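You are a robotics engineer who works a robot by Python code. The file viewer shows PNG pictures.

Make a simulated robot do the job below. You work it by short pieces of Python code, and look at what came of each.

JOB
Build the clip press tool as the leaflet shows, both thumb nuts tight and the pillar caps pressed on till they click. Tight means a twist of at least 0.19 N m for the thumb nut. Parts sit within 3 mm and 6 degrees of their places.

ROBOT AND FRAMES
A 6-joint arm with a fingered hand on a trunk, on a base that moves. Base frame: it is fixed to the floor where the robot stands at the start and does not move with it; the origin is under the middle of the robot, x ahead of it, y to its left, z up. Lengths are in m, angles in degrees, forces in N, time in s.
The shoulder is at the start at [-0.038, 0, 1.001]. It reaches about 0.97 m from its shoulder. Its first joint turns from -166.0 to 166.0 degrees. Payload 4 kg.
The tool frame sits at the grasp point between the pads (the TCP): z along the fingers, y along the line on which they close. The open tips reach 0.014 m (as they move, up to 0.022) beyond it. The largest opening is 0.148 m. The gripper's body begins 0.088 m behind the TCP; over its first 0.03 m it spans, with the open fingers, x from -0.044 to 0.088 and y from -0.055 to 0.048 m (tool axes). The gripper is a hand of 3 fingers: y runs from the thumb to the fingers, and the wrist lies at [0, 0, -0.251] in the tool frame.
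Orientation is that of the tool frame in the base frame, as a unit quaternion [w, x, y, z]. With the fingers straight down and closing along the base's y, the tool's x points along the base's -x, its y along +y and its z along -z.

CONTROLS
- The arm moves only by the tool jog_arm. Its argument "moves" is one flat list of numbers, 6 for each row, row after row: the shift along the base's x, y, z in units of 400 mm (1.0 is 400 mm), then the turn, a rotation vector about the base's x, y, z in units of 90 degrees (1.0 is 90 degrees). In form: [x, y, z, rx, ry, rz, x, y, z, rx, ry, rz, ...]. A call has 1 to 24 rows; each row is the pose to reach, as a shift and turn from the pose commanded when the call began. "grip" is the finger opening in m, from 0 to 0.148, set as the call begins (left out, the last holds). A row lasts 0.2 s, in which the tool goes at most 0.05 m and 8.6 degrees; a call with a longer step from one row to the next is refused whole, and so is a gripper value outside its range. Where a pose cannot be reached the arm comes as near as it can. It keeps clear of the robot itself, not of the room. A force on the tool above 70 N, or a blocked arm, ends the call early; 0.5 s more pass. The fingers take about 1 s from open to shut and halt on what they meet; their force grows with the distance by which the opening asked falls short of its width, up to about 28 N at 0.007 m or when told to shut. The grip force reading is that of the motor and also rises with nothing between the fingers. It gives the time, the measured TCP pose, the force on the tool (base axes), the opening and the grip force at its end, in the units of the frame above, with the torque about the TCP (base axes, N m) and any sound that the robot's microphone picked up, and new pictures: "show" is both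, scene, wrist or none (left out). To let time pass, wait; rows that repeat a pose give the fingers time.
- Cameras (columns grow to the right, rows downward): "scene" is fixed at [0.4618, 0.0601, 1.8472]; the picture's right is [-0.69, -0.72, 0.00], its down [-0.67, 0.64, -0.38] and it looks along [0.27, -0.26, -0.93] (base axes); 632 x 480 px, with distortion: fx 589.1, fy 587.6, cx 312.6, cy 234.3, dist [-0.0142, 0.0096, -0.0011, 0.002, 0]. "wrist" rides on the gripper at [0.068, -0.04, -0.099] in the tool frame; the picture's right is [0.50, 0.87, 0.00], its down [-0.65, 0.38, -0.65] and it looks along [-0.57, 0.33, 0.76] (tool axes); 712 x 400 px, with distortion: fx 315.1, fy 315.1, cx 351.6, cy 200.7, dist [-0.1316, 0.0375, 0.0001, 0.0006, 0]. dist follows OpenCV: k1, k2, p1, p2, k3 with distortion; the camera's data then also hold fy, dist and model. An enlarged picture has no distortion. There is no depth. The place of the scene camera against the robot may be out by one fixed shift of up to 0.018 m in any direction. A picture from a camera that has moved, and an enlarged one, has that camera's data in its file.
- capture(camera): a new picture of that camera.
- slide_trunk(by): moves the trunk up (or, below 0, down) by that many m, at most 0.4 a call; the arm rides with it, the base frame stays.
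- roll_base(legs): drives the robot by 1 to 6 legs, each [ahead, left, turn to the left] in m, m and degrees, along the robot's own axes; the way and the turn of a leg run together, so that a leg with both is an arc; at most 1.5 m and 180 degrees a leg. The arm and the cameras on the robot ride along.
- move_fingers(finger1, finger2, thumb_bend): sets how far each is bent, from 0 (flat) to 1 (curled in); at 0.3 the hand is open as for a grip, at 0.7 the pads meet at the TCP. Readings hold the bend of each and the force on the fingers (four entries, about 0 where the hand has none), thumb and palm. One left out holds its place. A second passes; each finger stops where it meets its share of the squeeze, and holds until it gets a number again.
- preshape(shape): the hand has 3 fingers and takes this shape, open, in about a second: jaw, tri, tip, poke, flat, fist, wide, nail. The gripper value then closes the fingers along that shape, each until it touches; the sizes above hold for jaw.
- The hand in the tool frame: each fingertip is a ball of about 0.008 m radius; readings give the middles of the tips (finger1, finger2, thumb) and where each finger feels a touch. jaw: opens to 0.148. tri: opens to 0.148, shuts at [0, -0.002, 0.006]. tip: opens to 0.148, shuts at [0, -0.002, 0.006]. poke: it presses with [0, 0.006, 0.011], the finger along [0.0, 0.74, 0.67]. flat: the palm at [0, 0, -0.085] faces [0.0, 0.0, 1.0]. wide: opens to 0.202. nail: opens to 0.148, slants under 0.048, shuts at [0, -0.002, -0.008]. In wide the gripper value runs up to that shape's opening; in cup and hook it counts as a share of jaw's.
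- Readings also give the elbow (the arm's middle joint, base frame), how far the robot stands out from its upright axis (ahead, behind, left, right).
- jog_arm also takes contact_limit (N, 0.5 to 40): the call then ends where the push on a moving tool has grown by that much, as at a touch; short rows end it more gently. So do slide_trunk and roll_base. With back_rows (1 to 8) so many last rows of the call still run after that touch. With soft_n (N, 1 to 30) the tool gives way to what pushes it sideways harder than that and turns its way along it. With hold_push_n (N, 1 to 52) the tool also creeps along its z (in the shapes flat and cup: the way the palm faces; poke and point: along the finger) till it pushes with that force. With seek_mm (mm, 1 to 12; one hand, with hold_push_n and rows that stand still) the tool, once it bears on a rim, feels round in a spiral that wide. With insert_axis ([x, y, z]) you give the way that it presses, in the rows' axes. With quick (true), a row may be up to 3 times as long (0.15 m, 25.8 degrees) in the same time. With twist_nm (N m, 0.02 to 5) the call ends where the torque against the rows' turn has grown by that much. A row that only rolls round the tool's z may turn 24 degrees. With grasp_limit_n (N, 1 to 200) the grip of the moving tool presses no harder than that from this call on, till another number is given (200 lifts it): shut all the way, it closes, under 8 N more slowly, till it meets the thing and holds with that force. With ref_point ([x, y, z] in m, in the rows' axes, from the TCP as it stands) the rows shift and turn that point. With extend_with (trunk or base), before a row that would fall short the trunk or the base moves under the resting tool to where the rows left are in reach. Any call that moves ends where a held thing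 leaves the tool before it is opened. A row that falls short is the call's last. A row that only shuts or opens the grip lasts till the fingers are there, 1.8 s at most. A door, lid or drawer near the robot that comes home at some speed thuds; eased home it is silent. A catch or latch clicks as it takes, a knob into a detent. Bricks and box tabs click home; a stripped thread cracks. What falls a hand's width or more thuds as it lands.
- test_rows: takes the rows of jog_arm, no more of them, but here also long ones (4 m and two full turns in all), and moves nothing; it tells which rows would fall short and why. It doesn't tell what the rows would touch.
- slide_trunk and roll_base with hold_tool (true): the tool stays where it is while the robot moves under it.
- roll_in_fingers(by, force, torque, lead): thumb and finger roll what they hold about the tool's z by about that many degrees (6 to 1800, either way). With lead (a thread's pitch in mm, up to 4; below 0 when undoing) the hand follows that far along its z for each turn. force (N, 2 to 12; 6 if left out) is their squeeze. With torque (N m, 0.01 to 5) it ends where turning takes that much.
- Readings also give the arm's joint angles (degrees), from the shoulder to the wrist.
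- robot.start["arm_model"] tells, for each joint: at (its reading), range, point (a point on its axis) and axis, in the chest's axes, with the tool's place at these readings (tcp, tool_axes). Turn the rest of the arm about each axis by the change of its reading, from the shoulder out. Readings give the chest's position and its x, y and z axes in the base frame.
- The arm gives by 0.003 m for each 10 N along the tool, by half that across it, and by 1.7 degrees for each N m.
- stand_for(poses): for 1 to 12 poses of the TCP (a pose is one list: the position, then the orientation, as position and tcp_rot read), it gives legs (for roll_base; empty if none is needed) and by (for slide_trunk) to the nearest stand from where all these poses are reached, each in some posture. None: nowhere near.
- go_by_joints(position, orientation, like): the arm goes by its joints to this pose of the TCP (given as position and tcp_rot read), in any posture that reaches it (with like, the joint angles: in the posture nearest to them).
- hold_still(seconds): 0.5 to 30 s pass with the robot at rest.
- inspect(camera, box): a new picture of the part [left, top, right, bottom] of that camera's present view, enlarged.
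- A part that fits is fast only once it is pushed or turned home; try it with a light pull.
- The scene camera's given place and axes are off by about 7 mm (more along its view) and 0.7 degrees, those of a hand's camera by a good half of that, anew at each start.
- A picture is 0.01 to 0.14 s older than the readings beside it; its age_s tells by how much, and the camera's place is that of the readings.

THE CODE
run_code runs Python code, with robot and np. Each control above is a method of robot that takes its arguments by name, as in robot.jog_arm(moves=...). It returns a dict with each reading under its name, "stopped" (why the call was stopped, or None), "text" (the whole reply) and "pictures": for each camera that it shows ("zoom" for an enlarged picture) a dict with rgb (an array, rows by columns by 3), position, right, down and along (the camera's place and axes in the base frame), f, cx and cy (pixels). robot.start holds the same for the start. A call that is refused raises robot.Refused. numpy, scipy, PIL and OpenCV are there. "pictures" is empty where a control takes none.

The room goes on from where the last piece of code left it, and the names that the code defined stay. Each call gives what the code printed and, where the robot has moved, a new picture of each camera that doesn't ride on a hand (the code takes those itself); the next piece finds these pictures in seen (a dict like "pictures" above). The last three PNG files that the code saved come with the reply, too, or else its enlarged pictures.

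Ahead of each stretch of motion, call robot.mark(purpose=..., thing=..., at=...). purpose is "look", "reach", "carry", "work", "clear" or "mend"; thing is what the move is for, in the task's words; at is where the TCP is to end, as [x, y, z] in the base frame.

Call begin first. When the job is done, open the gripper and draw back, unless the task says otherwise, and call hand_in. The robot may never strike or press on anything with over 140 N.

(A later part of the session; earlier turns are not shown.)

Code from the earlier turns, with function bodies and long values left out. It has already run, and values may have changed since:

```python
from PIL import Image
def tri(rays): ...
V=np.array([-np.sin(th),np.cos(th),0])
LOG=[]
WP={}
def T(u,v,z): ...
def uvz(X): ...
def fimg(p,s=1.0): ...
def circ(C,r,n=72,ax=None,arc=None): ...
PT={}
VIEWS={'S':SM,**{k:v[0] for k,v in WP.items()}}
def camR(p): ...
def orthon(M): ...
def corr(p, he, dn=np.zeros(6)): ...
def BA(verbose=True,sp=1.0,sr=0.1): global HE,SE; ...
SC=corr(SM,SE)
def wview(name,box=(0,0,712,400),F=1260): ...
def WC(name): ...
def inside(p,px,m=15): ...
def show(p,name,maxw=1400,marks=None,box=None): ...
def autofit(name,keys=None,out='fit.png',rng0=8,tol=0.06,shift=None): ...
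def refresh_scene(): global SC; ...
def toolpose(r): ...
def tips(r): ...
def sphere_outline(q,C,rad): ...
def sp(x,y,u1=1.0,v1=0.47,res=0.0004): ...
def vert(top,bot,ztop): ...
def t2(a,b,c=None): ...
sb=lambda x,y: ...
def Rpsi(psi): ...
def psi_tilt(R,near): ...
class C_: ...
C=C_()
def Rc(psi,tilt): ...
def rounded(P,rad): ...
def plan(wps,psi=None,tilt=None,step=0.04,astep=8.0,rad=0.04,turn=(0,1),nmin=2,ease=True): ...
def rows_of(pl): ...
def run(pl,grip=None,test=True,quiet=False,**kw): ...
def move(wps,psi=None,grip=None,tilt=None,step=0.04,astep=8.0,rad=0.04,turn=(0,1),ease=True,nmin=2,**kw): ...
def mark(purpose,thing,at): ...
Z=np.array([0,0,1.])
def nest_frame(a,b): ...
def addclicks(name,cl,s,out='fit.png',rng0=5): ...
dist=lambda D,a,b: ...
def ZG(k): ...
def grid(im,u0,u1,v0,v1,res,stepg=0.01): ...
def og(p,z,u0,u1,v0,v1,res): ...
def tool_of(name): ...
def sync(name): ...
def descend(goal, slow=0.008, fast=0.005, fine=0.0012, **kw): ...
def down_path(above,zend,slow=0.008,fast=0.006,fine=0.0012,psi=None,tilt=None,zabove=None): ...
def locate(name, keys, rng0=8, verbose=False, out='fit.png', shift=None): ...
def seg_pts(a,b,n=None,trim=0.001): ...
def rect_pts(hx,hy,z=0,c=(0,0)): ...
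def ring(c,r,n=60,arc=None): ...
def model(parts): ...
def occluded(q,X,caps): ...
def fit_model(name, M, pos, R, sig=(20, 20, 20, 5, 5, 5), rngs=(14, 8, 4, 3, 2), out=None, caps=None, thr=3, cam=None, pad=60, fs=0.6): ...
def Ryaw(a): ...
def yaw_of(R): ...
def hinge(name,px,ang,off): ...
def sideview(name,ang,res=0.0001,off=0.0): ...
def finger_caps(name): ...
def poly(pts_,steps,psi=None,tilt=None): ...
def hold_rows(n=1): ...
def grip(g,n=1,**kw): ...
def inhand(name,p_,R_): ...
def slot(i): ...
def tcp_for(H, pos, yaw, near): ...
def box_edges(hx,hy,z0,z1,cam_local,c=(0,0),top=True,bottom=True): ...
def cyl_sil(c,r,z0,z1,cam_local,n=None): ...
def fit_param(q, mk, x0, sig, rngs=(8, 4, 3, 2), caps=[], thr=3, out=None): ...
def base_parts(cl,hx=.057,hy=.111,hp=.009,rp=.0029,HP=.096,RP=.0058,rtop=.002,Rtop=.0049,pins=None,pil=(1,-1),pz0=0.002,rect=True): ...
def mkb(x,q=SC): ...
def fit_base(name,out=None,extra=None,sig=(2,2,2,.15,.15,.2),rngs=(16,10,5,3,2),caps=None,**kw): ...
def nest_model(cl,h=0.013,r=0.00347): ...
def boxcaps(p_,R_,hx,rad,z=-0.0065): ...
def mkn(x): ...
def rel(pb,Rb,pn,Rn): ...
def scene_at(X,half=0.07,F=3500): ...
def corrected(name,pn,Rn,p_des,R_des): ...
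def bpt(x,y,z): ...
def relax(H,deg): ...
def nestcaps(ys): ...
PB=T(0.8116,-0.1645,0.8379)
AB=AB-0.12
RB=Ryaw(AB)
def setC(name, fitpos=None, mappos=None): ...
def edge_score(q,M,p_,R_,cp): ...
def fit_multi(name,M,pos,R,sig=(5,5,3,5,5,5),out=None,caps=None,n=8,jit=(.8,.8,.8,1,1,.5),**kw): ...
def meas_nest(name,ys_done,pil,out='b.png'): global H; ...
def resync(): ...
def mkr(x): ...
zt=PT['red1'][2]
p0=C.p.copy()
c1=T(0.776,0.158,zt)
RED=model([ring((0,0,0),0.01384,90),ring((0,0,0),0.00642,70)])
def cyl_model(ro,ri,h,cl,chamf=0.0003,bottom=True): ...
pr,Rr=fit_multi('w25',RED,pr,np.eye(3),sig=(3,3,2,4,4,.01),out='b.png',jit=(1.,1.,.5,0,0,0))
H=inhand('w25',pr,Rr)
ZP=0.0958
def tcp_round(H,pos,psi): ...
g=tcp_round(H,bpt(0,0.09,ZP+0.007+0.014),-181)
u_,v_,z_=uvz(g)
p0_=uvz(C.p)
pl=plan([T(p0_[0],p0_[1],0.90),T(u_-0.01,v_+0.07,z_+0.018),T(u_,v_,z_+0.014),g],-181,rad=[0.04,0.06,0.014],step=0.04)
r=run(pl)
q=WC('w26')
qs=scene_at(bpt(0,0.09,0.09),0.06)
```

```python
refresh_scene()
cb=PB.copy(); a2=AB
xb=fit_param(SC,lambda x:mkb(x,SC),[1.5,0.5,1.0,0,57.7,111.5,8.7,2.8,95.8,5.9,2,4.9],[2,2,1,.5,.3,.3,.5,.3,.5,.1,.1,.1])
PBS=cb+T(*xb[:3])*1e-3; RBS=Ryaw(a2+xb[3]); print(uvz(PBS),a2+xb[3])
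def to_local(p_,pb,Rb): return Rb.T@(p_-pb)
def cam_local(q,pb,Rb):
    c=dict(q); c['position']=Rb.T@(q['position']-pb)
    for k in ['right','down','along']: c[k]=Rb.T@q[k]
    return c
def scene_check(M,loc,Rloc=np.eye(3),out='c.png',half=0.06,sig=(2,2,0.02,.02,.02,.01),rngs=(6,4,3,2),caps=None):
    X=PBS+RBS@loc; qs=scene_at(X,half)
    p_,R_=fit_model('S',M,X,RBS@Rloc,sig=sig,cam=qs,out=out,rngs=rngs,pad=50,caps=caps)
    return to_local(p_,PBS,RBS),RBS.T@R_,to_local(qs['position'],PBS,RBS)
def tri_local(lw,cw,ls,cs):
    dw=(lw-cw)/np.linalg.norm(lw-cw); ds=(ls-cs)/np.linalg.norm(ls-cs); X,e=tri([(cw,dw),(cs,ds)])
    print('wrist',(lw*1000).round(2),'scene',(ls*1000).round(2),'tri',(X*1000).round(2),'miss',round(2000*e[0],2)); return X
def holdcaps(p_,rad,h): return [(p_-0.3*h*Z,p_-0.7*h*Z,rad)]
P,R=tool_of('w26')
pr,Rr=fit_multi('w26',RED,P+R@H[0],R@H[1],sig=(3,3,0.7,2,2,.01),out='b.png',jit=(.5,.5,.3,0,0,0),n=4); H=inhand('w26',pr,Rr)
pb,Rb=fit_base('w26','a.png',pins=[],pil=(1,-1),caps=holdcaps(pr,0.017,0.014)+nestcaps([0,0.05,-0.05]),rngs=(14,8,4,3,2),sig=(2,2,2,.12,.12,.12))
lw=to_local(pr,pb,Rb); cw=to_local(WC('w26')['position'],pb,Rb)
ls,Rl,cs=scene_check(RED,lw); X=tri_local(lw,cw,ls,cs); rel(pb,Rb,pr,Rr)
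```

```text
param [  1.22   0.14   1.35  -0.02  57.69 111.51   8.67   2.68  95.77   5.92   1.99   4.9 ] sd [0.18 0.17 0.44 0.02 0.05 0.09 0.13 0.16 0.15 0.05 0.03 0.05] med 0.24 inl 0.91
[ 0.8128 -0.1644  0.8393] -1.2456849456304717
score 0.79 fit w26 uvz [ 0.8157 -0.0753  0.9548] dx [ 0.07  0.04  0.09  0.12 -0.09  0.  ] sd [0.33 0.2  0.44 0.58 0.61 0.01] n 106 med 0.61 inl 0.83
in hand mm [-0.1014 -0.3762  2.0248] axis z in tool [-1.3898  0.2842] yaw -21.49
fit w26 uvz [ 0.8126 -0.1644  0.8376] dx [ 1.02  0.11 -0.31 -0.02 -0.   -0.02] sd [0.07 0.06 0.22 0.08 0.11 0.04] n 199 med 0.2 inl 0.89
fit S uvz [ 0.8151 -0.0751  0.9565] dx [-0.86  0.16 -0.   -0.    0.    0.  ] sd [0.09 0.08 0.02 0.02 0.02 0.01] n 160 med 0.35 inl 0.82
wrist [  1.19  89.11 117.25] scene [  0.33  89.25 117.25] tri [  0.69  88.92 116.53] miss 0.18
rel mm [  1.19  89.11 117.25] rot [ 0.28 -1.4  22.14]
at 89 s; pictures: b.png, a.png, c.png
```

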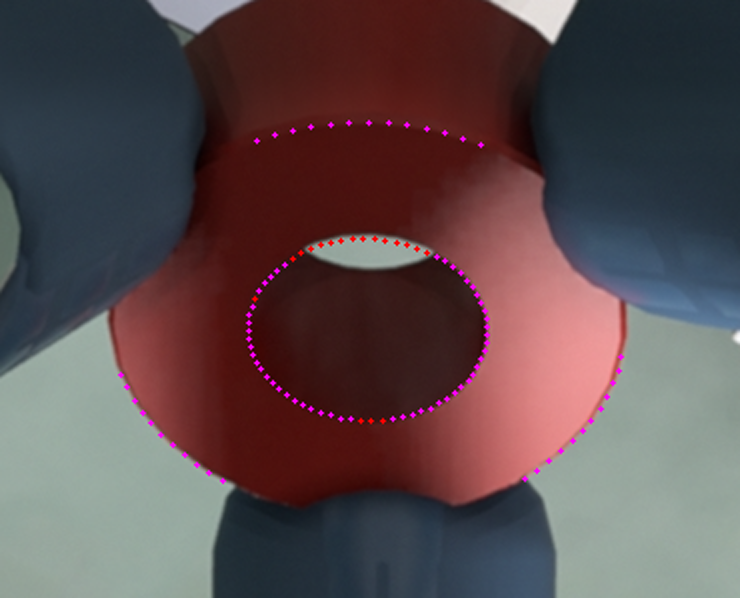

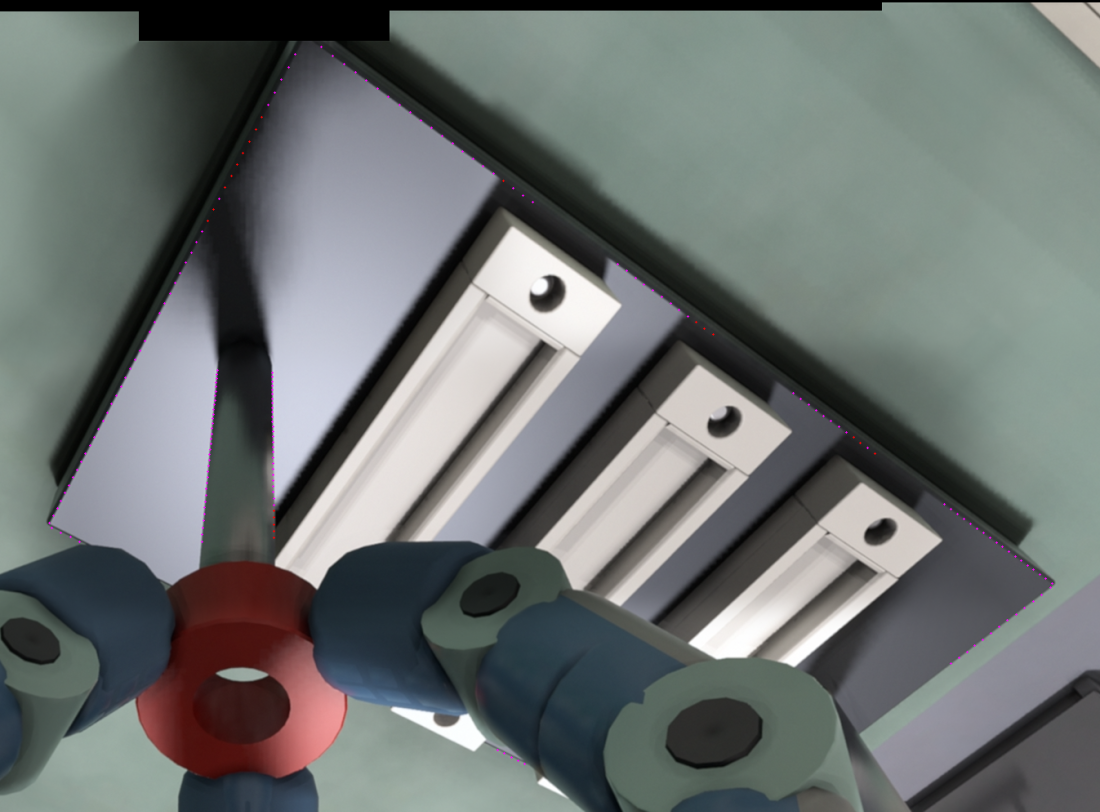

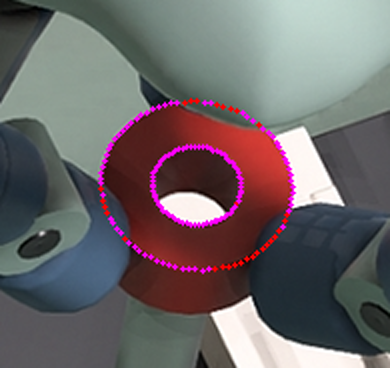

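```python
NV=[26]
def newview(**k):
    NV[0]+=1; nm='w%d'%NV[0]; wview(nm,**k)
    for old in [n for n in list(VIEWS) if n[0]=='w' and n not in BAV and n!=nm and int(n[1:])<NV[0]-3]:
        VIEWS.pop(old); WP[old]=(None,WP[old][1])
    return nm
BAV=['w0','w1','w1b','w2','w3','w4','w10']
def base_caps(): return nestcaps([0,0.05,-0.05])+BCAPS
BCAPS=[]; BKW={}
def meas_round(M,rad,h,scene=True,zs=0.7,Ms=None):
    global H
    nm=newview(); P,R=tool_of(nm)
    pr,Rr=fit_multi(nm,M,P+R@H[0],R@H[1],sig=(3,3,zs,2,2,.01),out='b.png',jit=(.5,.5,.3,0,0,0),n=4); H=inhand(nm,pr,Rr)
    pb,Rb=fit_base(nm,'a.png',caps=holdcaps(pr,rad+0.003,h)+base_caps(),rngs=(14,8,4,3,2),sig=(2,2,2,.12,.12,.12),**{**dict(pins=[],pil=(1,-1)),**BKW})
    lw=to_local(pr,pb,Rb); cw=to_local(WC(nm)['position'],pb,Rb); ax=Rb.T@Rr[:,2]; print('axis deg',np.degrees(ax[:2]).round(2))
    if not scene: print('wrist',(lw*1000).round(2)); return lw,lw,ax
    ls,Rl,cs=scene_check(Ms or M,lw); return tri_local(lw,cw,ls,cs),lw,ax
g=C.p+RB@np.array([-0.0007,0.0007,-0.0045])
mark('carry','first red spacer onto the left pillar',C.p-0.1025*Z)
r=run([(C.p+(g-C.p)*f,C.psi,C.tilt) for f in (0.6,1)])
X,lw,ax=meas_round(RED,0.014,0.014)
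```

```text
t 89.5 stop None | uvz [ 0.8139 -0.0749  0.9531] F [0.3, 0.2, -0.1] T [0.01, 0.02, -0.01] w 0.0251 gf 12.0 
    read-cmd mm [ 0.4702 -0.5661  0.6541] psi -180.67 -181.0 tilt [0.1127 0.0209] j [19.4, 42.3, 0.0, 78.4, 2.4, 54.1, 70.0] chest z 1.1541
score 0.82 fit w27 uvz [ 0.8145 -0.076   0.9513] dx [0.   0.   0.   0.01 0.04 0.  ] sd [0.32 0.19 0.43 0.55 0.57 0.01] n 107 med 0.52 inl 0.83
in hand mm [ 0.0529 -0.4019  2.006 ] axis z in tool [-1.2118  0.439 ] yaw -21.48
fit w27 uvz [ 0.8118 -0.1657  0.8385] dx [ 0.24 -1.19  0.56  0.03  0.06 -0.06] sd [0.06 0.06 0.22 0.08 0.1  0.04] n 203 med 0.22 inl 0.89
axis deg [-1.19 -0.62]
fit S uvz [ 0.8146 -0.0745  0.952 ] dx [-0.74  0.11 -0.    0.    0.   -0.  ] sd [0.09 0.08 0.02 0.02 0.02 0.01] n 160 med 0.34 inl 0.75
wrist [  0.55  89.79 112.75] scene [ -0.19  89.89 112.75] tri [  0.12  89.62 112.13] miss 0.14
at 90 s; pictures: scene, b.png, a.png, c.png
```

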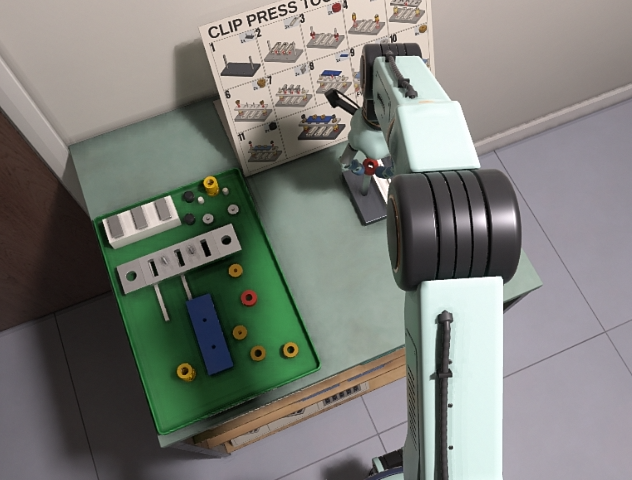

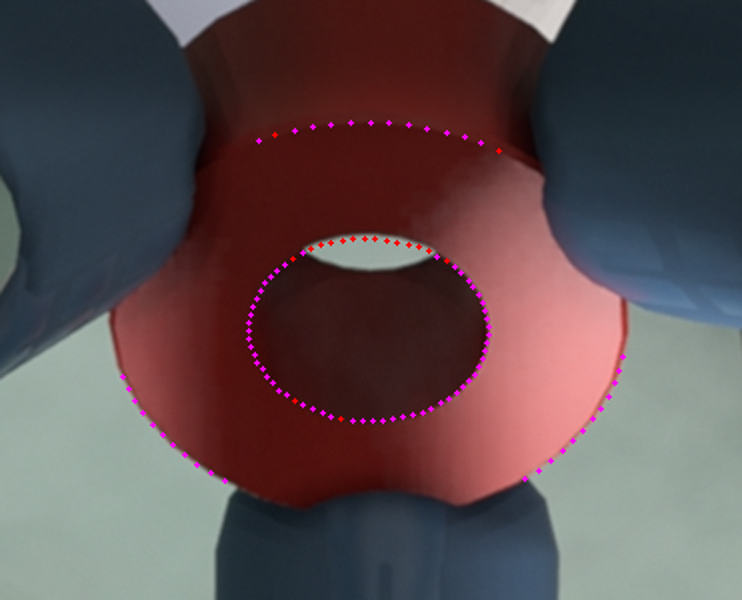

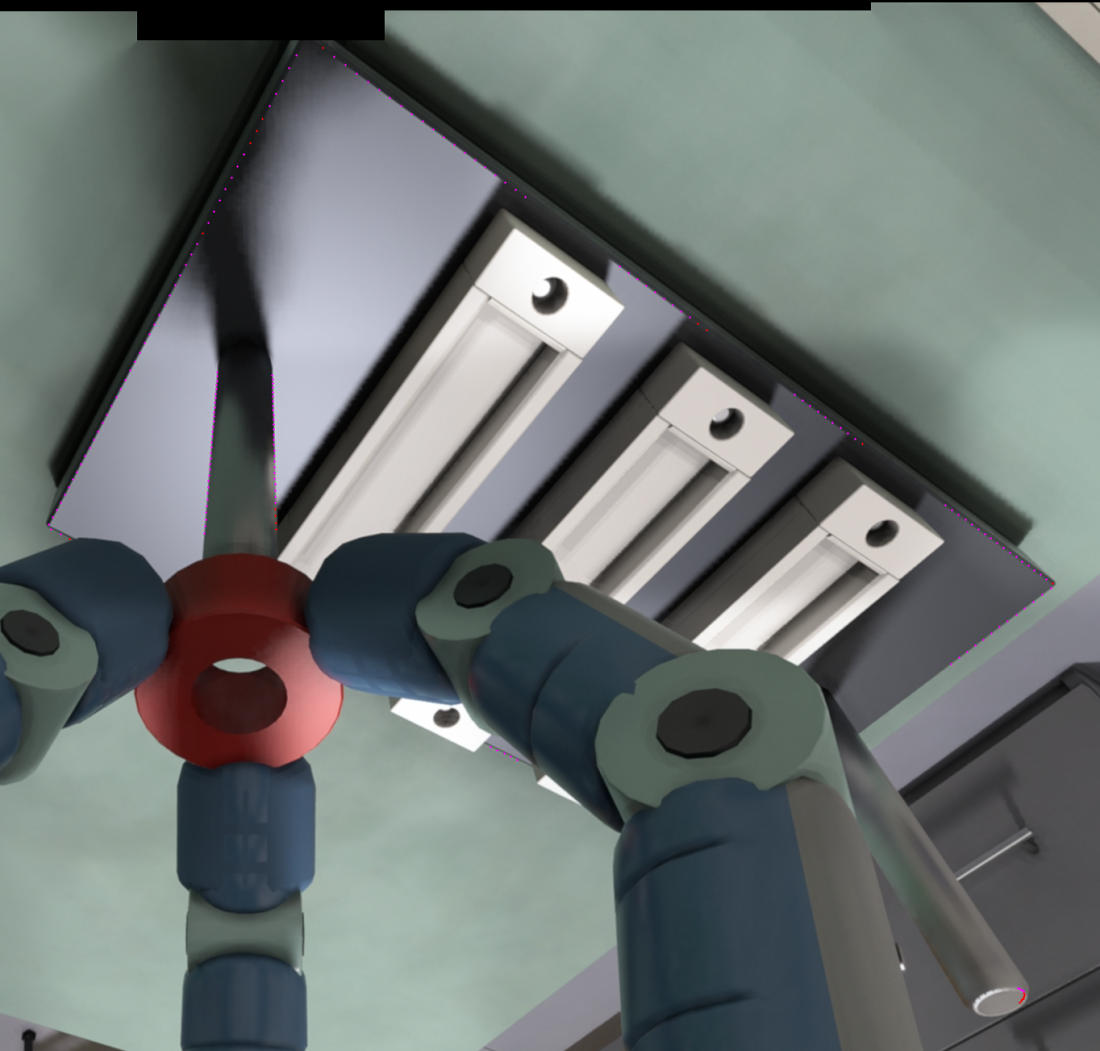

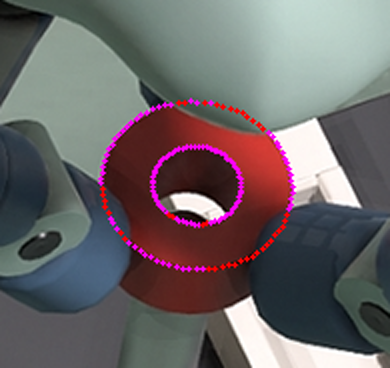

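```python
def slide(dz,dxy=(0,0),lead=0.007,over=0.001,limit=5,fast=0.008,**kw):
    a=C.p+RB@np.array([dxy[0],dxy[1],0]); zs=list(np.linspace(0,lead,5)[1:])
    mid=dz-0.003-lead
    if mid>0: n=int(np.ceil(mid/fast)); zs+=list(lead+np.arange(1,n+1)/n*mid)
    zs+=list(np.linspace(zs[-1],dz+over,4)[1:]); z0=C.p[2]
    r=run([(a-z*Z,C.psi,C.tilt) for z in zs],contact_limit=limit,**kw)
    print('left mm',round((dz-(z0-C.p[2]))*1000,2),r['finger forces'],r['fingertips']); return r
r=slide(X[2]-0.014,(-0.0002,0.0003))
X,lw,ax=meas_round(RED,0.014,0.014,scene=False)
```

```text
t 94.7 stop None | uvz [ 0.8151 -0.0753  0.8549] F [0.0, -0.7, 0.3] T [-0.02, -0.01, 0.0] w 0.0253 gf 12.4 
    read-cmd mm [ 1.9256 -1.3367  1.5859] psi -180.67 -181.0 tilt [0.1127 0.0209] j [19.1, 51.6, 0.0, 78.5, 2.8, 44.7, 69.8] chest z 1.1541
left mm -1.0 [10.1, 10.5, 0.0, 0.0, 10.3, 0.0] [[0.0161, 0.0082, 0.0052], [-0.0159, 0.0088, 0.0043], [0.0002, -0.0204, 0.0056]]
score 0.6 fit w28 uvz [ 0.814  -0.0753  0.8526] dx [ 0.17  0.1   0.22 -0.02 -0.25 -0.  ] sd [0.33 0.18 0.43 0.54 0.55 0.01] n 108 med 0.53 inl 0.69
in hand mm [ 0.355  -0.7369  1.3668] axis z in tool [-1.4499  0.0762] yaw -21.49
fit w28 uvz [ 0.8116 -0.1657  0.8373] dx [ 0.   -1.23 -0.56 -0.01  0.19  0.18] sd [0.04 0.04 0.05 0.02 0.05 0.02] n 298 med 0.88 inl 0.55
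axis deg [-1.48 -0.31]
wrist [ 0.71 90.45 15.29]
at 95 s; pictures: scene, b.png, a.png
```

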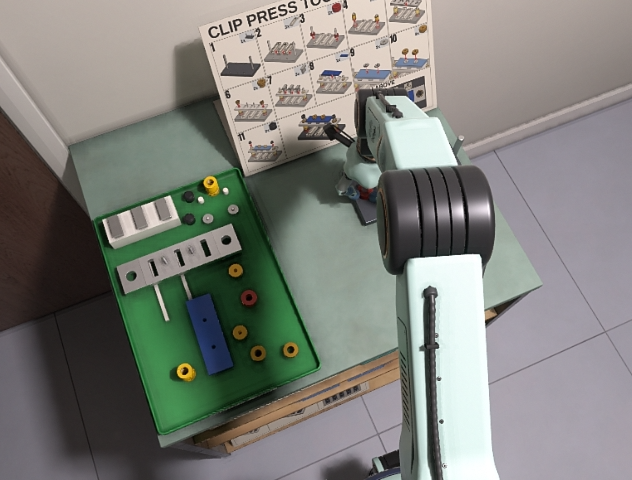

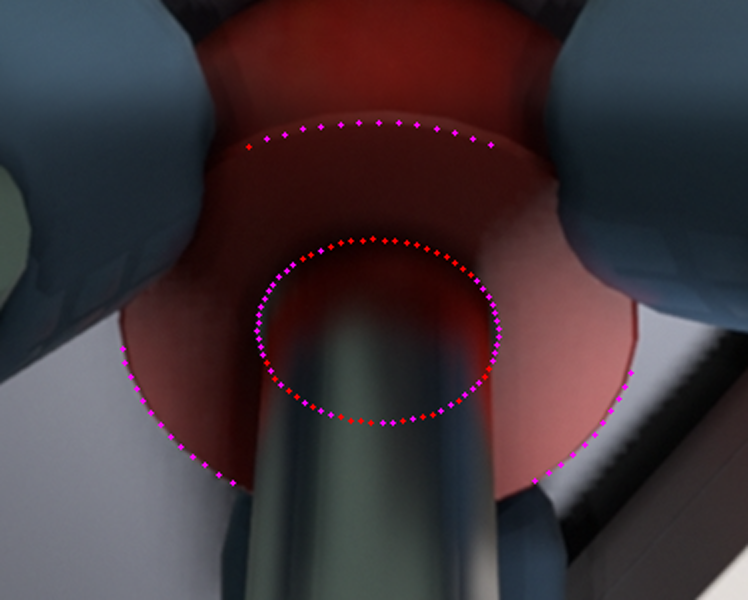

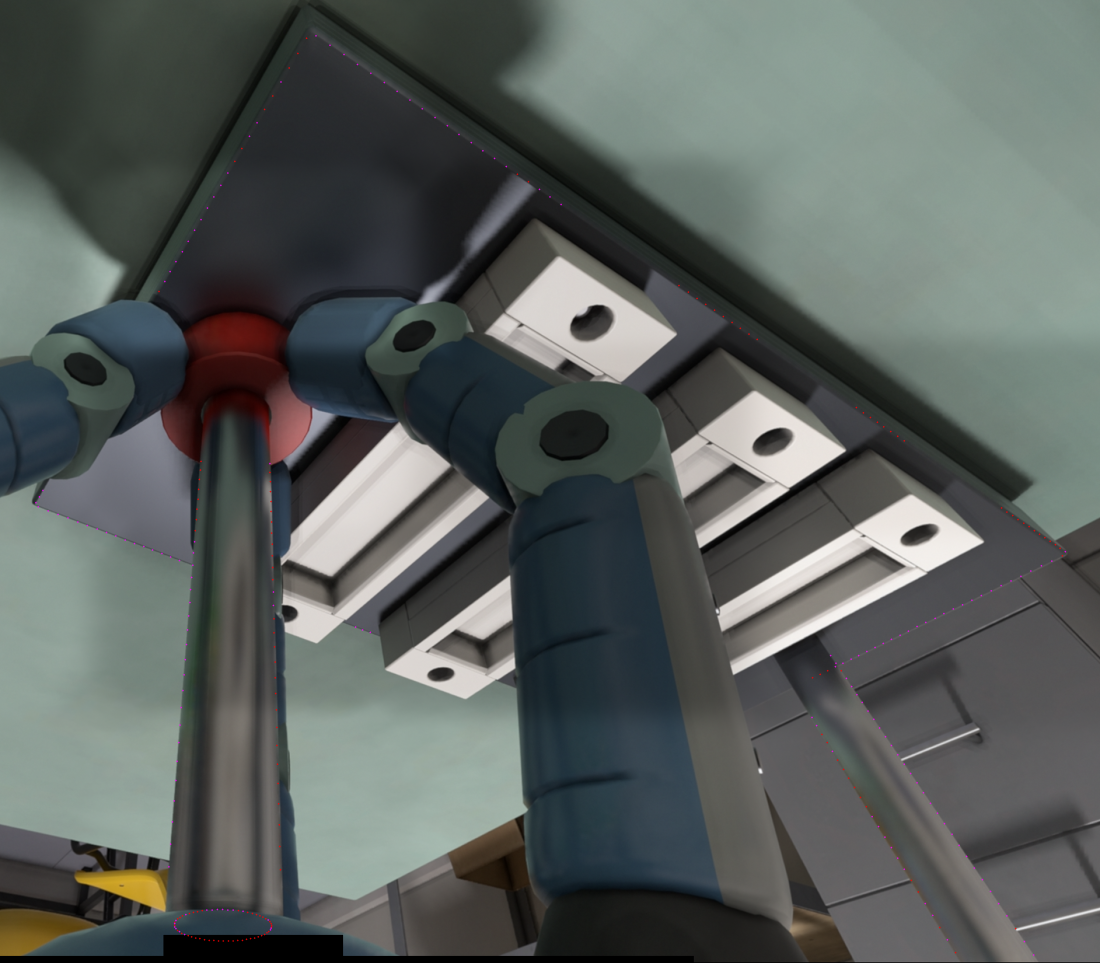

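```python
def leave(thing,g_open,ztop,dxy=np.zeros(3),step=0.035):
    resync(); top=C.p+dxy; top[2]=ztop
    mark('clear',thing,top)
    return run(hold_rows()+plan([top],tilt=np.zeros(3),step=step,turn=(0.3,1)),grip=g_open)
def look_round(M,pos,out='b.png',zs=0.3):
    nm=newview()
    pr,Rr=fit_multi(nm,M,pos,np.eye(3),sig=(3,3,zs,.1,.1,.01),out=out,jit=(1.2,1.2,0,0,0,0),n=7); inhand(nm,pr,Rr); setC(nm)
    return pr,nm
def take_round(M,pr,ztcp,psi,g_close,force,thing,pre=0.012):
    global H
    g=np.r_[pr[:2],ztcp]; mark('reach',thing,g)
    r=run(down_path(g+min(pre,C.p[2]-g[2]-0.004)*Z,g[2],slow=0.006,fast=0.006,fine=0.003,psi=psi,tilt=np.zeros(3)),contact_limit=3)
    if r['stopped']: return r
    r=grip(g_close,grasp_limit_n=force)
    nm=newview(); P,R=tool_of(nm)
    p2,R2=fit_multi(nm,M,P+np.array([0,0,pr[2]-ztcp]),np.eye(3),sig=(3,3,1,2,2,.01),out='b.png',jit=(.7,.7,.7,0,0,0),n=8); H=inhand(nm,p2,R2); return r
leave('first red spacer',0.035,0.962)
g=PT['red2'].copy(); g[2]=0.868
mark('reach','second red spacer',g)
r=move([T(0.79,-0.01,0.965),np.r_[g[:2],0.92],g],-120,rad=[0.04,0.04],turn=(0,0.9),step=0.04)
pr,nm=look_round(RED,PT['red2'])
r=take_round(RED,pr,pr[2]+0.0016,-120,0.018,12,'second red spacer')
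```

```text
t 97.0 stop None | uvz [ 0.8147 -0.0754  0.9608] F [0.4, -0.5, 0.1] T [-0.03, -0.02, -0.01] w 0.0341 gf 0.0 
    read-cmd mm [-0.4086 -0.055  -1.2   ] psi -180.67 -180.67 tilt [0.1127 0.0209] j [19.5, 41.6, 0.0, 78.3, 2.4, 54.8, 69.9] chest z 1.1541
t 99.4 stop None | uvz [0.706  0.2008 0.8668] F [0.0, -0.5, -1.0] T [0.02, 0.0, 0.01] w 0.0341 gf 0.0 
    read-cmd mm [ 0.5248  0.7864 -1.2   ] psi -120.02 -120.0 tilt [-0.1733 -0.1498] j [-9.8, 35.7, 0.0, 111.6, -2.9, 27.0, 42.5] chest z 1.1541
score 0.8 fit w29 uvz [0.7054 0.1995 0.8381] dx [ 0.   -0.18 -0.27  0.03  0.    0.  ] sd [0.04 0.16 0.24 0.1  0.1  0.01] n 151 med 0.38 inl 0.74
in hand mm [-0.4339  1.1691 29.846 ] axis z in tool [-0.1055  0.3945] yaw 38.33
setC [0.7045 0.2006 0.8679] was off mm [-0.9816  0.6326 -0.0914] psi -119.97 tilt [-0.1975 -0.2187]
t 101.2 stop None | uvz [0.7058 0.1986 0.8392] F [0.6, -0.3, 0.4] T [0.01, -0.01, 0.01] w 0.0341 gf 0.1 
    read-cmd mm [ 0.3341 -0.906  -0.4709] psi -119.87 -120.0 tilt [-0.1386  0.3349] j [-9.4, 39.6, 0.0, 110.5, -2.4, 24.6, 41.7] chest z 1.1541
t 101.9 stop None | uvz [0.7058 0.1981 0.8399] F [0.1, -0.6, 0.7] T [-0.04, -0.04, 0.01] w 0.0213 gf 10.5 
    tips [[0.0178, 0.011, 0.0064], [-0.018, 0.0102, 0.0064], [0.0005, -0.0189, 0.0074]] ff [1.3, 1.9, 0.0, 0.0, 1.4] touch [[0.0131, 0.0071, 0.0058], [-0.012, 0.0088, 0.0096], [-0.0011, -0.0135, 0.0065]]
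score 0.94 fit w30 uvz [0.7054 0.1987 0.8375] dx [-0.    0.05  0.06  0.07  0.   -0.  ] sd [0.03 0.35 0.42 0.51 0.48 0.01] n 121 med 0.24 inl 0.94
in hand mm [0.2154 1.1881 1.3364] axis z in tool [-0.9142  0.3826] yaw 38.34
at 102 s; pictures: scene, b.png
```

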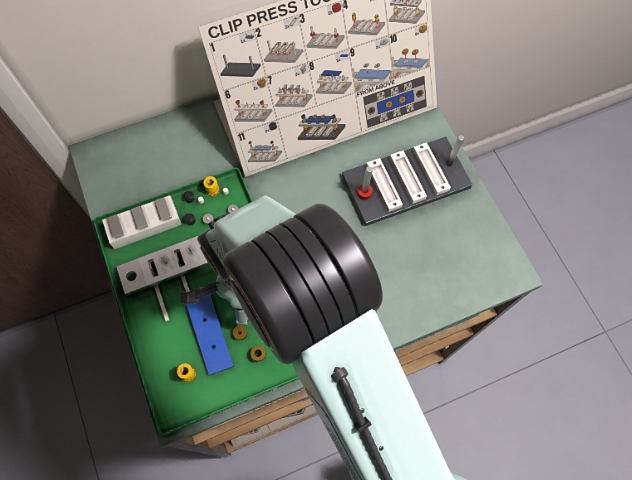

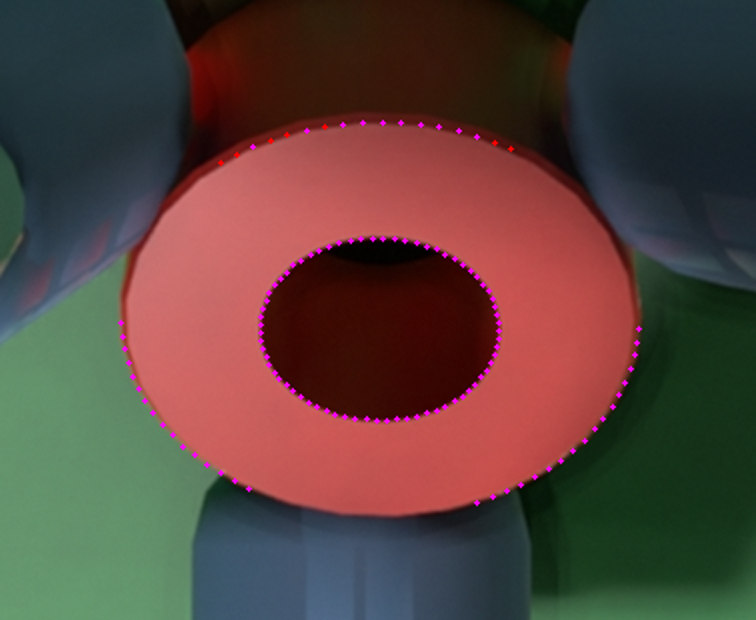

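```python
def carry_pillar(side,psi,hbot,thing,via,zlift=0.90,**kw):
    g=tcp_round(H,bpt(0,side*0.09,ZP+0.007+hbot),psi); mark('carry',thing,g)
    u_,v_,z_=uvz(g); p0_=uvz(C.p)
    pl=plan([T(p0_[0],p0_[1],zlift),T(via[0],via[1],z_+0.018),T(u_,v_,z_+0.014),g],psi,rad=[0.04,0.06,0.014],step=0.04,turn=(0.08,0.9))
    return run(pl,**kw)
H=(np.array([0,-0.0004,0.0018]),H[1])
r=carry_pillar(-1,-121,0.014,'second red spacer to the right pillar',(0.775,-0.10),grip=0.0); print(r['fingertips'],r['finger forces'])
X,lw,ax=meas_round(RED,0.014,0.014)
```

```text
t 105.4 stop None | uvz [ 0.8118 -0.2564  0.9547] F [-0.9, -0.8, -0.1] T [-0.03, 0.03, 0.01] w 0.0241 gf 12.3 
    read-cmd mm [ 1.8098 -1.7114 -1.8   ] psi -120.96 -121.0 tilt [0.2489 0.0612] j [34.2, 56.7, 0.0, 50.2, 3.6, 68.8, -4.4] chest z 1.1541
[[0.0177, 0.0101, 0.0055], [-0.017, 0.0091, 0.0043], [-0.0003, -0.017, 0.0048]] [10.1, 9.9, 0.0, 0.1, 9.9, 0.1]
score 0.76 fit w31 uvz [ 0.8115 -0.2576  0.9554] dx [ 0.02  0.29  0.35 -0.19 -0.17  0.  ] sd [0.05 0.36 0.43 0.66 0.72 0.01] n 112 med 0.44 inl 0.75
in hand mm [-0.3071  1.3732  0.5567] axis z in tool [ 0.9281 -1.6977] yaw 38.33
fit w31 uvz [ 0.8121 -0.1648  0.8378] dx [ 0.54 -0.35 -0.12  0.   -0.07 -0.11] sd [0.12 0.16 0.34 0.12 0.06 0.08] n 162 med 0.49 inl 0.83
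axis deg [-0.7   1.09]
fit S uvz [ 0.8122 -0.2562  0.9568] dx [-0.22  0.91 -0.   -0.   -0.   -0.  ] sd [0.1  0.1  0.02 0.02 0.02 0.01] n 160 med 0.47 inl 0.66
wrist [  1.63 -92.76 117.59] scene [  1.39 -91.85 117.59] tri [  1.47 -92.02 117.96] miss 0.74
at 105 s; pictures: scene, b.png, a.png, c.png
```

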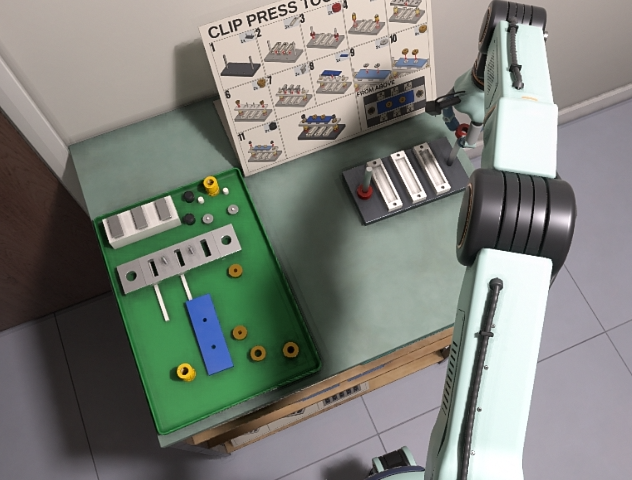

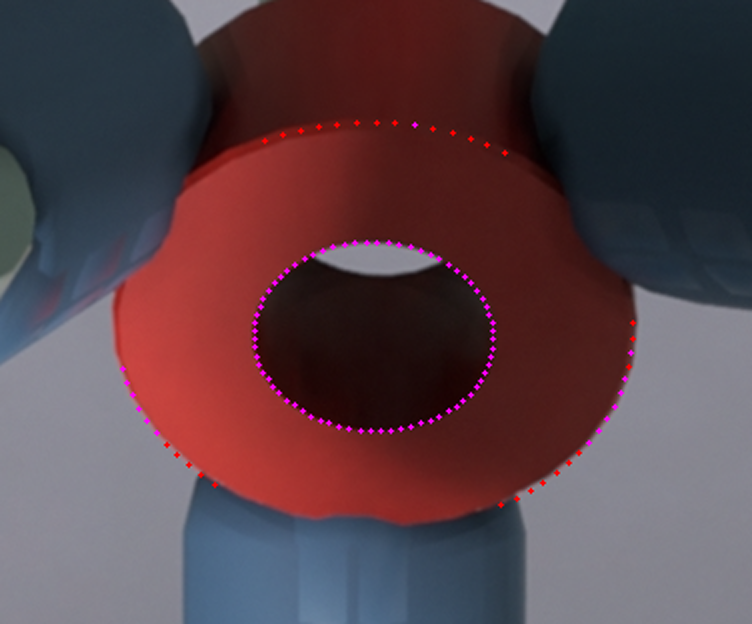

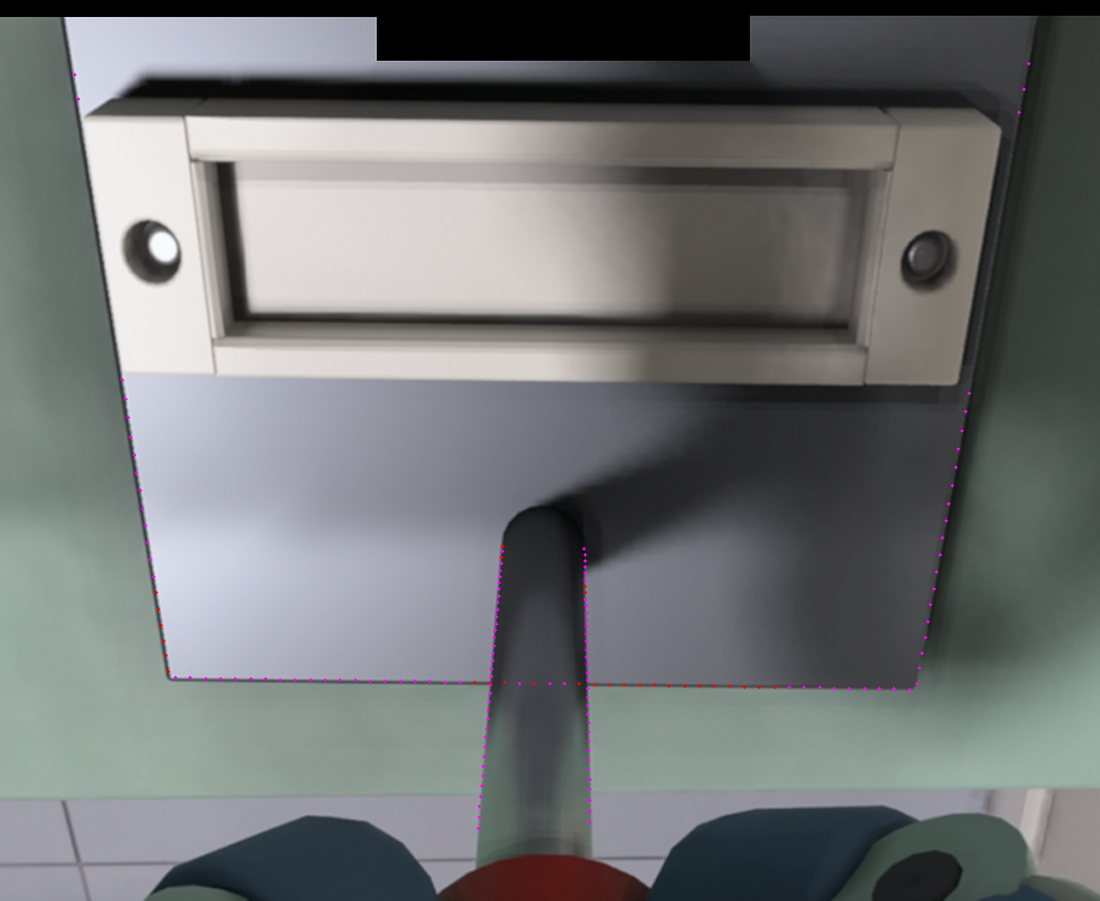

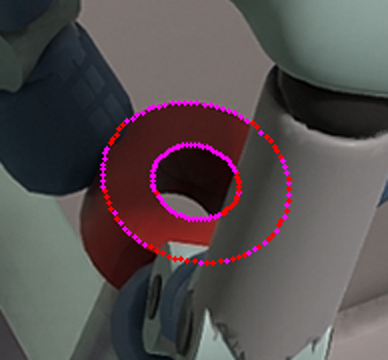

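```python
def nudge(d,n=2,**kw):
    g=C.p+RB@np.array(d); return run([(C.p+(g-C.p)*f,C.psi,C.tilt) for f in ((0.6,1) if n==2 else np.arange(1,n+1)/n)],**kw)
mark('carry','second red spacer onto the right pillar',C.p-0.103*Z)
nudge([-0.0015,0.0018,-0.0054])
X,lw,ax=meas_round(RED,0.014,0.014)
```

```text
t 106.2 stop None | uvz [ 0.8088 -0.2538  0.9507] F [-0.1, 0.9, -0.7] T [-0.03, -0.03, 0.0] w 0.0241 gf 11.6 
    read-cmd mm [ 0.2117 -0.9935 -0.4   ] psi -120.96 -121.0 tilt [0.2489 0.0612] j [34.1, 56.1, 0.0, 52.3, 3.6, 67.2, -4.4] chest z 1.1541
score 0.78 fit w32 uvz [ 0.8086 -0.2536  0.9515] dx [ 0.01  0.09  0.12  0.1  -0.04  0.  ] sd [0.05 0.34 0.41 0.65 0.72 0.01] n 112 med 0.41 inl 0.75
in hand mm [-0.0869  1.2586  0.2572] axis z in tool [ 0.7661 -1.6012] yaw 38.33
fit w32 uvz [ 0.8119 -0.1641  0.8383] dx [ 0.28  0.43  0.36 -0.01 -0.1  -0.08] sd [0.15 0.19 0.41 0.12 0.08 0.09] n 155 med 0.45 inl 0.71
axis deg [-0.81  1.14]
fit S uvz [ 0.8093 -0.2531  0.9525] dx [-0.53  0.84 -0.   -0.    0.    0.  ] sd [0.1  0.11 0.02 0.02 0.02 0.01] n 160 med 0.59 inl 0.64
wrist [ -1.09 -89.63 113.23] scene [ -1.64 -88.8  113.23] tri [ -1.27 -89.28 113.09] miss 0.82
at 106 s; pictures: scene, b.png, a.png, c.png
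```

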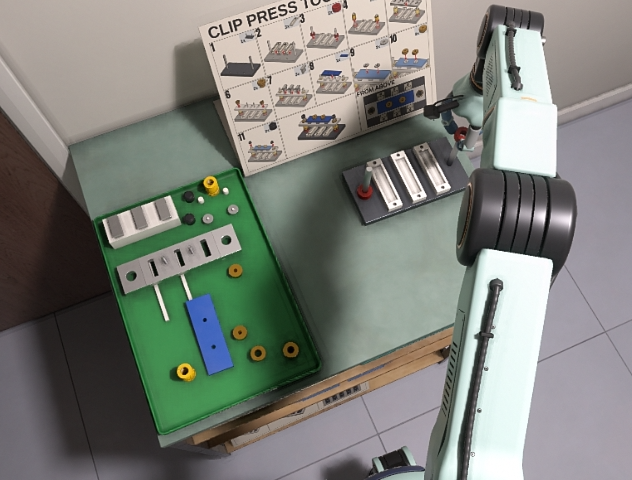

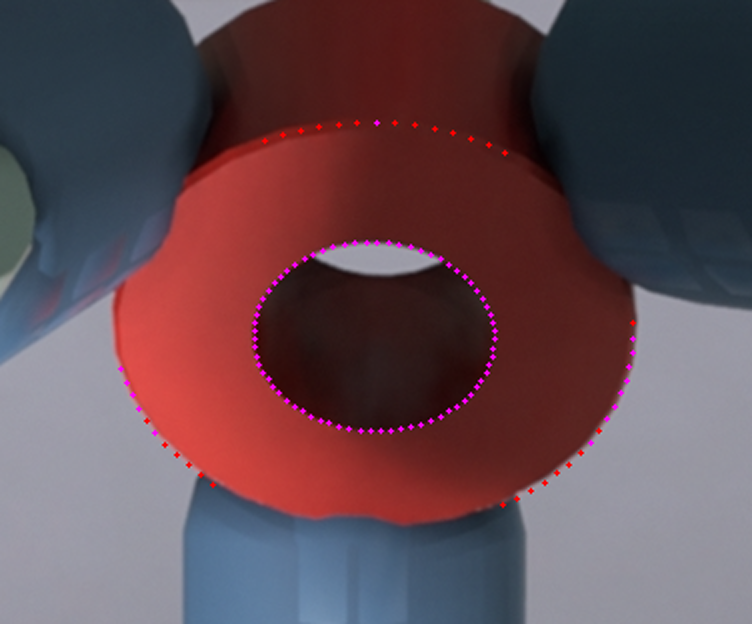

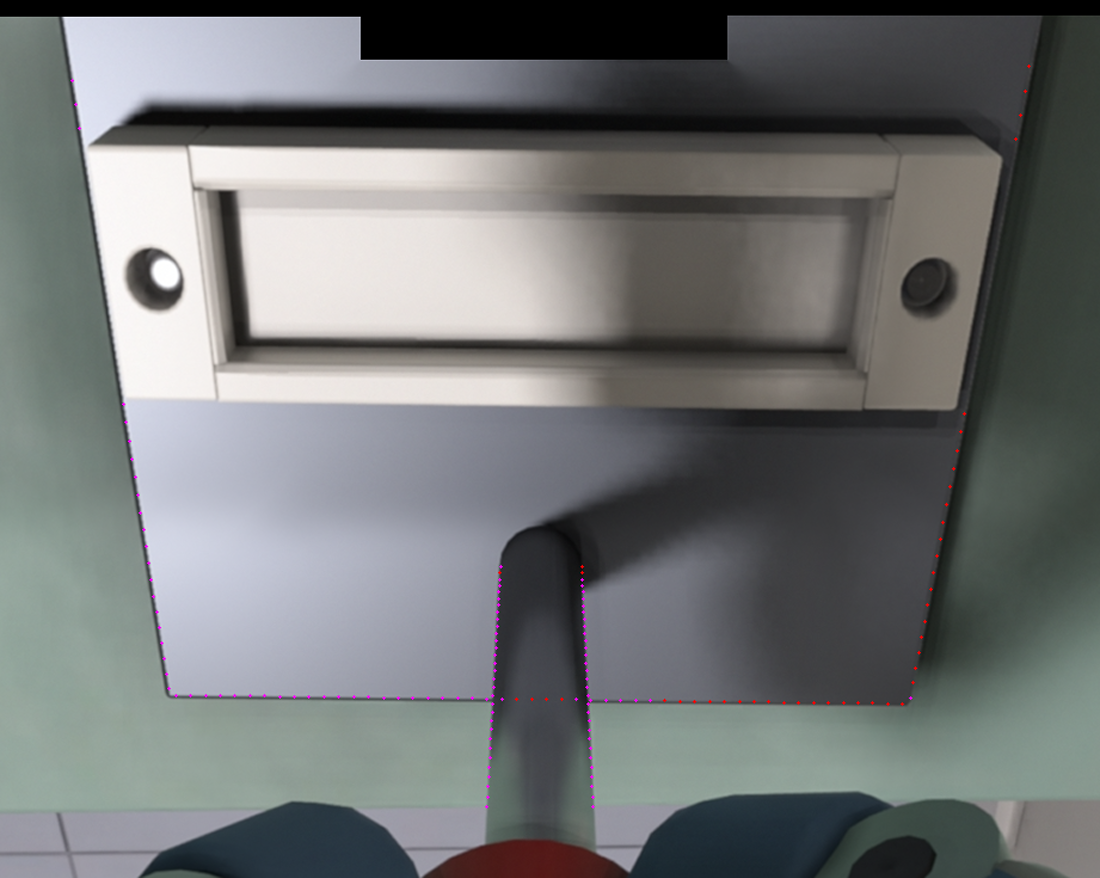

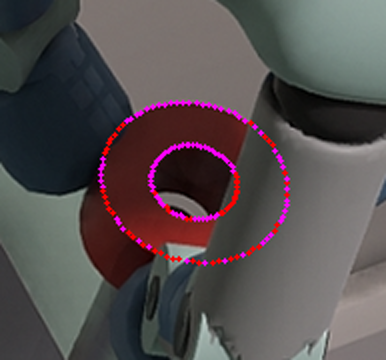

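```python
def slide(dz,dxy=(0,0),lead=0.007,over=0.001,limit=5,fast=0.008,**kw):
    a=C.p+RB@np.array([dxy[0],dxy[1],0]); zs=[0.0004]+list(np.linspace(0,lead,5)[1:])
    mid=dz-0.003-lead
    if mid>0: n=int(np.ceil(mid/fast)); zs+=list(lead+np.arange(1,n+1)/n*mid)
    zs+=list(np.linspace(zs[-1],dz+over,4)[1:]); z0=C.p[2]
    r=run([(a-z*Z,C.psi,C.tilt) for z in zs],contact_limit=limit,**kw)
    print('left mm',round((dz-(z0-C.p[2]))*1000,2),r['finger forces'],r['fingertips']); return r
r=slide(X[2]-0.014,(0.001,-0.0006),over=0.0015)
X,lw,ax=meas_round(RED,0.014,0.014,scene=False)
Image.fromarray(og(SC,PT['spr1'][2]-0.022,0.86,0.975,0.10,0.29,0.00016)).save('c.png')
```

```text
t 112.1 stop stopped in row 20: the force on the tool changed by as much as was asked; the commanded pose now lies on the row's line, as far along as the tool got | uvz [ 0.8088 -0.254   0.8522] F [0.0, 0.8, 0.5] T [-0.03, 0.0, -0.02] w 0.0244 gf 12.1 
    stopped in row 20: the force on the tool changed by as much as was asked; the commanded pose now lies on the row's line, as far along as the tool got
left mm 0.19 [10.6, 11.8, 0.0, 0.1, 11.4, 0.0] [[0.0177, 0.0101, 0.0055], [-0.0176, 0.0103, 0.0046], [0.0003, -0.0164, 0.0046]]
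score 0.59 fit w33 uvz [ 0.8105 -0.254   0.8507] dx [ 0.02  0.06  0.04 -0.15  0.33 -0.  ] sd [0.05 0.37 0.42 0.63 0.56 0.01] n 110 med 0.57 inl 0.67
in hand mm [-0.3586  1.9947  0.9249] axis z in tool [1.9548 0.0845] yaw 38.33
fit w33 uvz [ 0.8124 -0.1639  0.8372] dx [ 0.81  0.61 -0.7  -0.08 -0.12 -0.06] sd [0.07 0.17 0.1  0.09 0.05 0.07] n 132 med 1.15 inl 0.48
axis deg [1.29 1.34]
wrist [  0.1  -90.16  13.41]
at 112 s; pictures: scene, b.png, a.png, c.png
```

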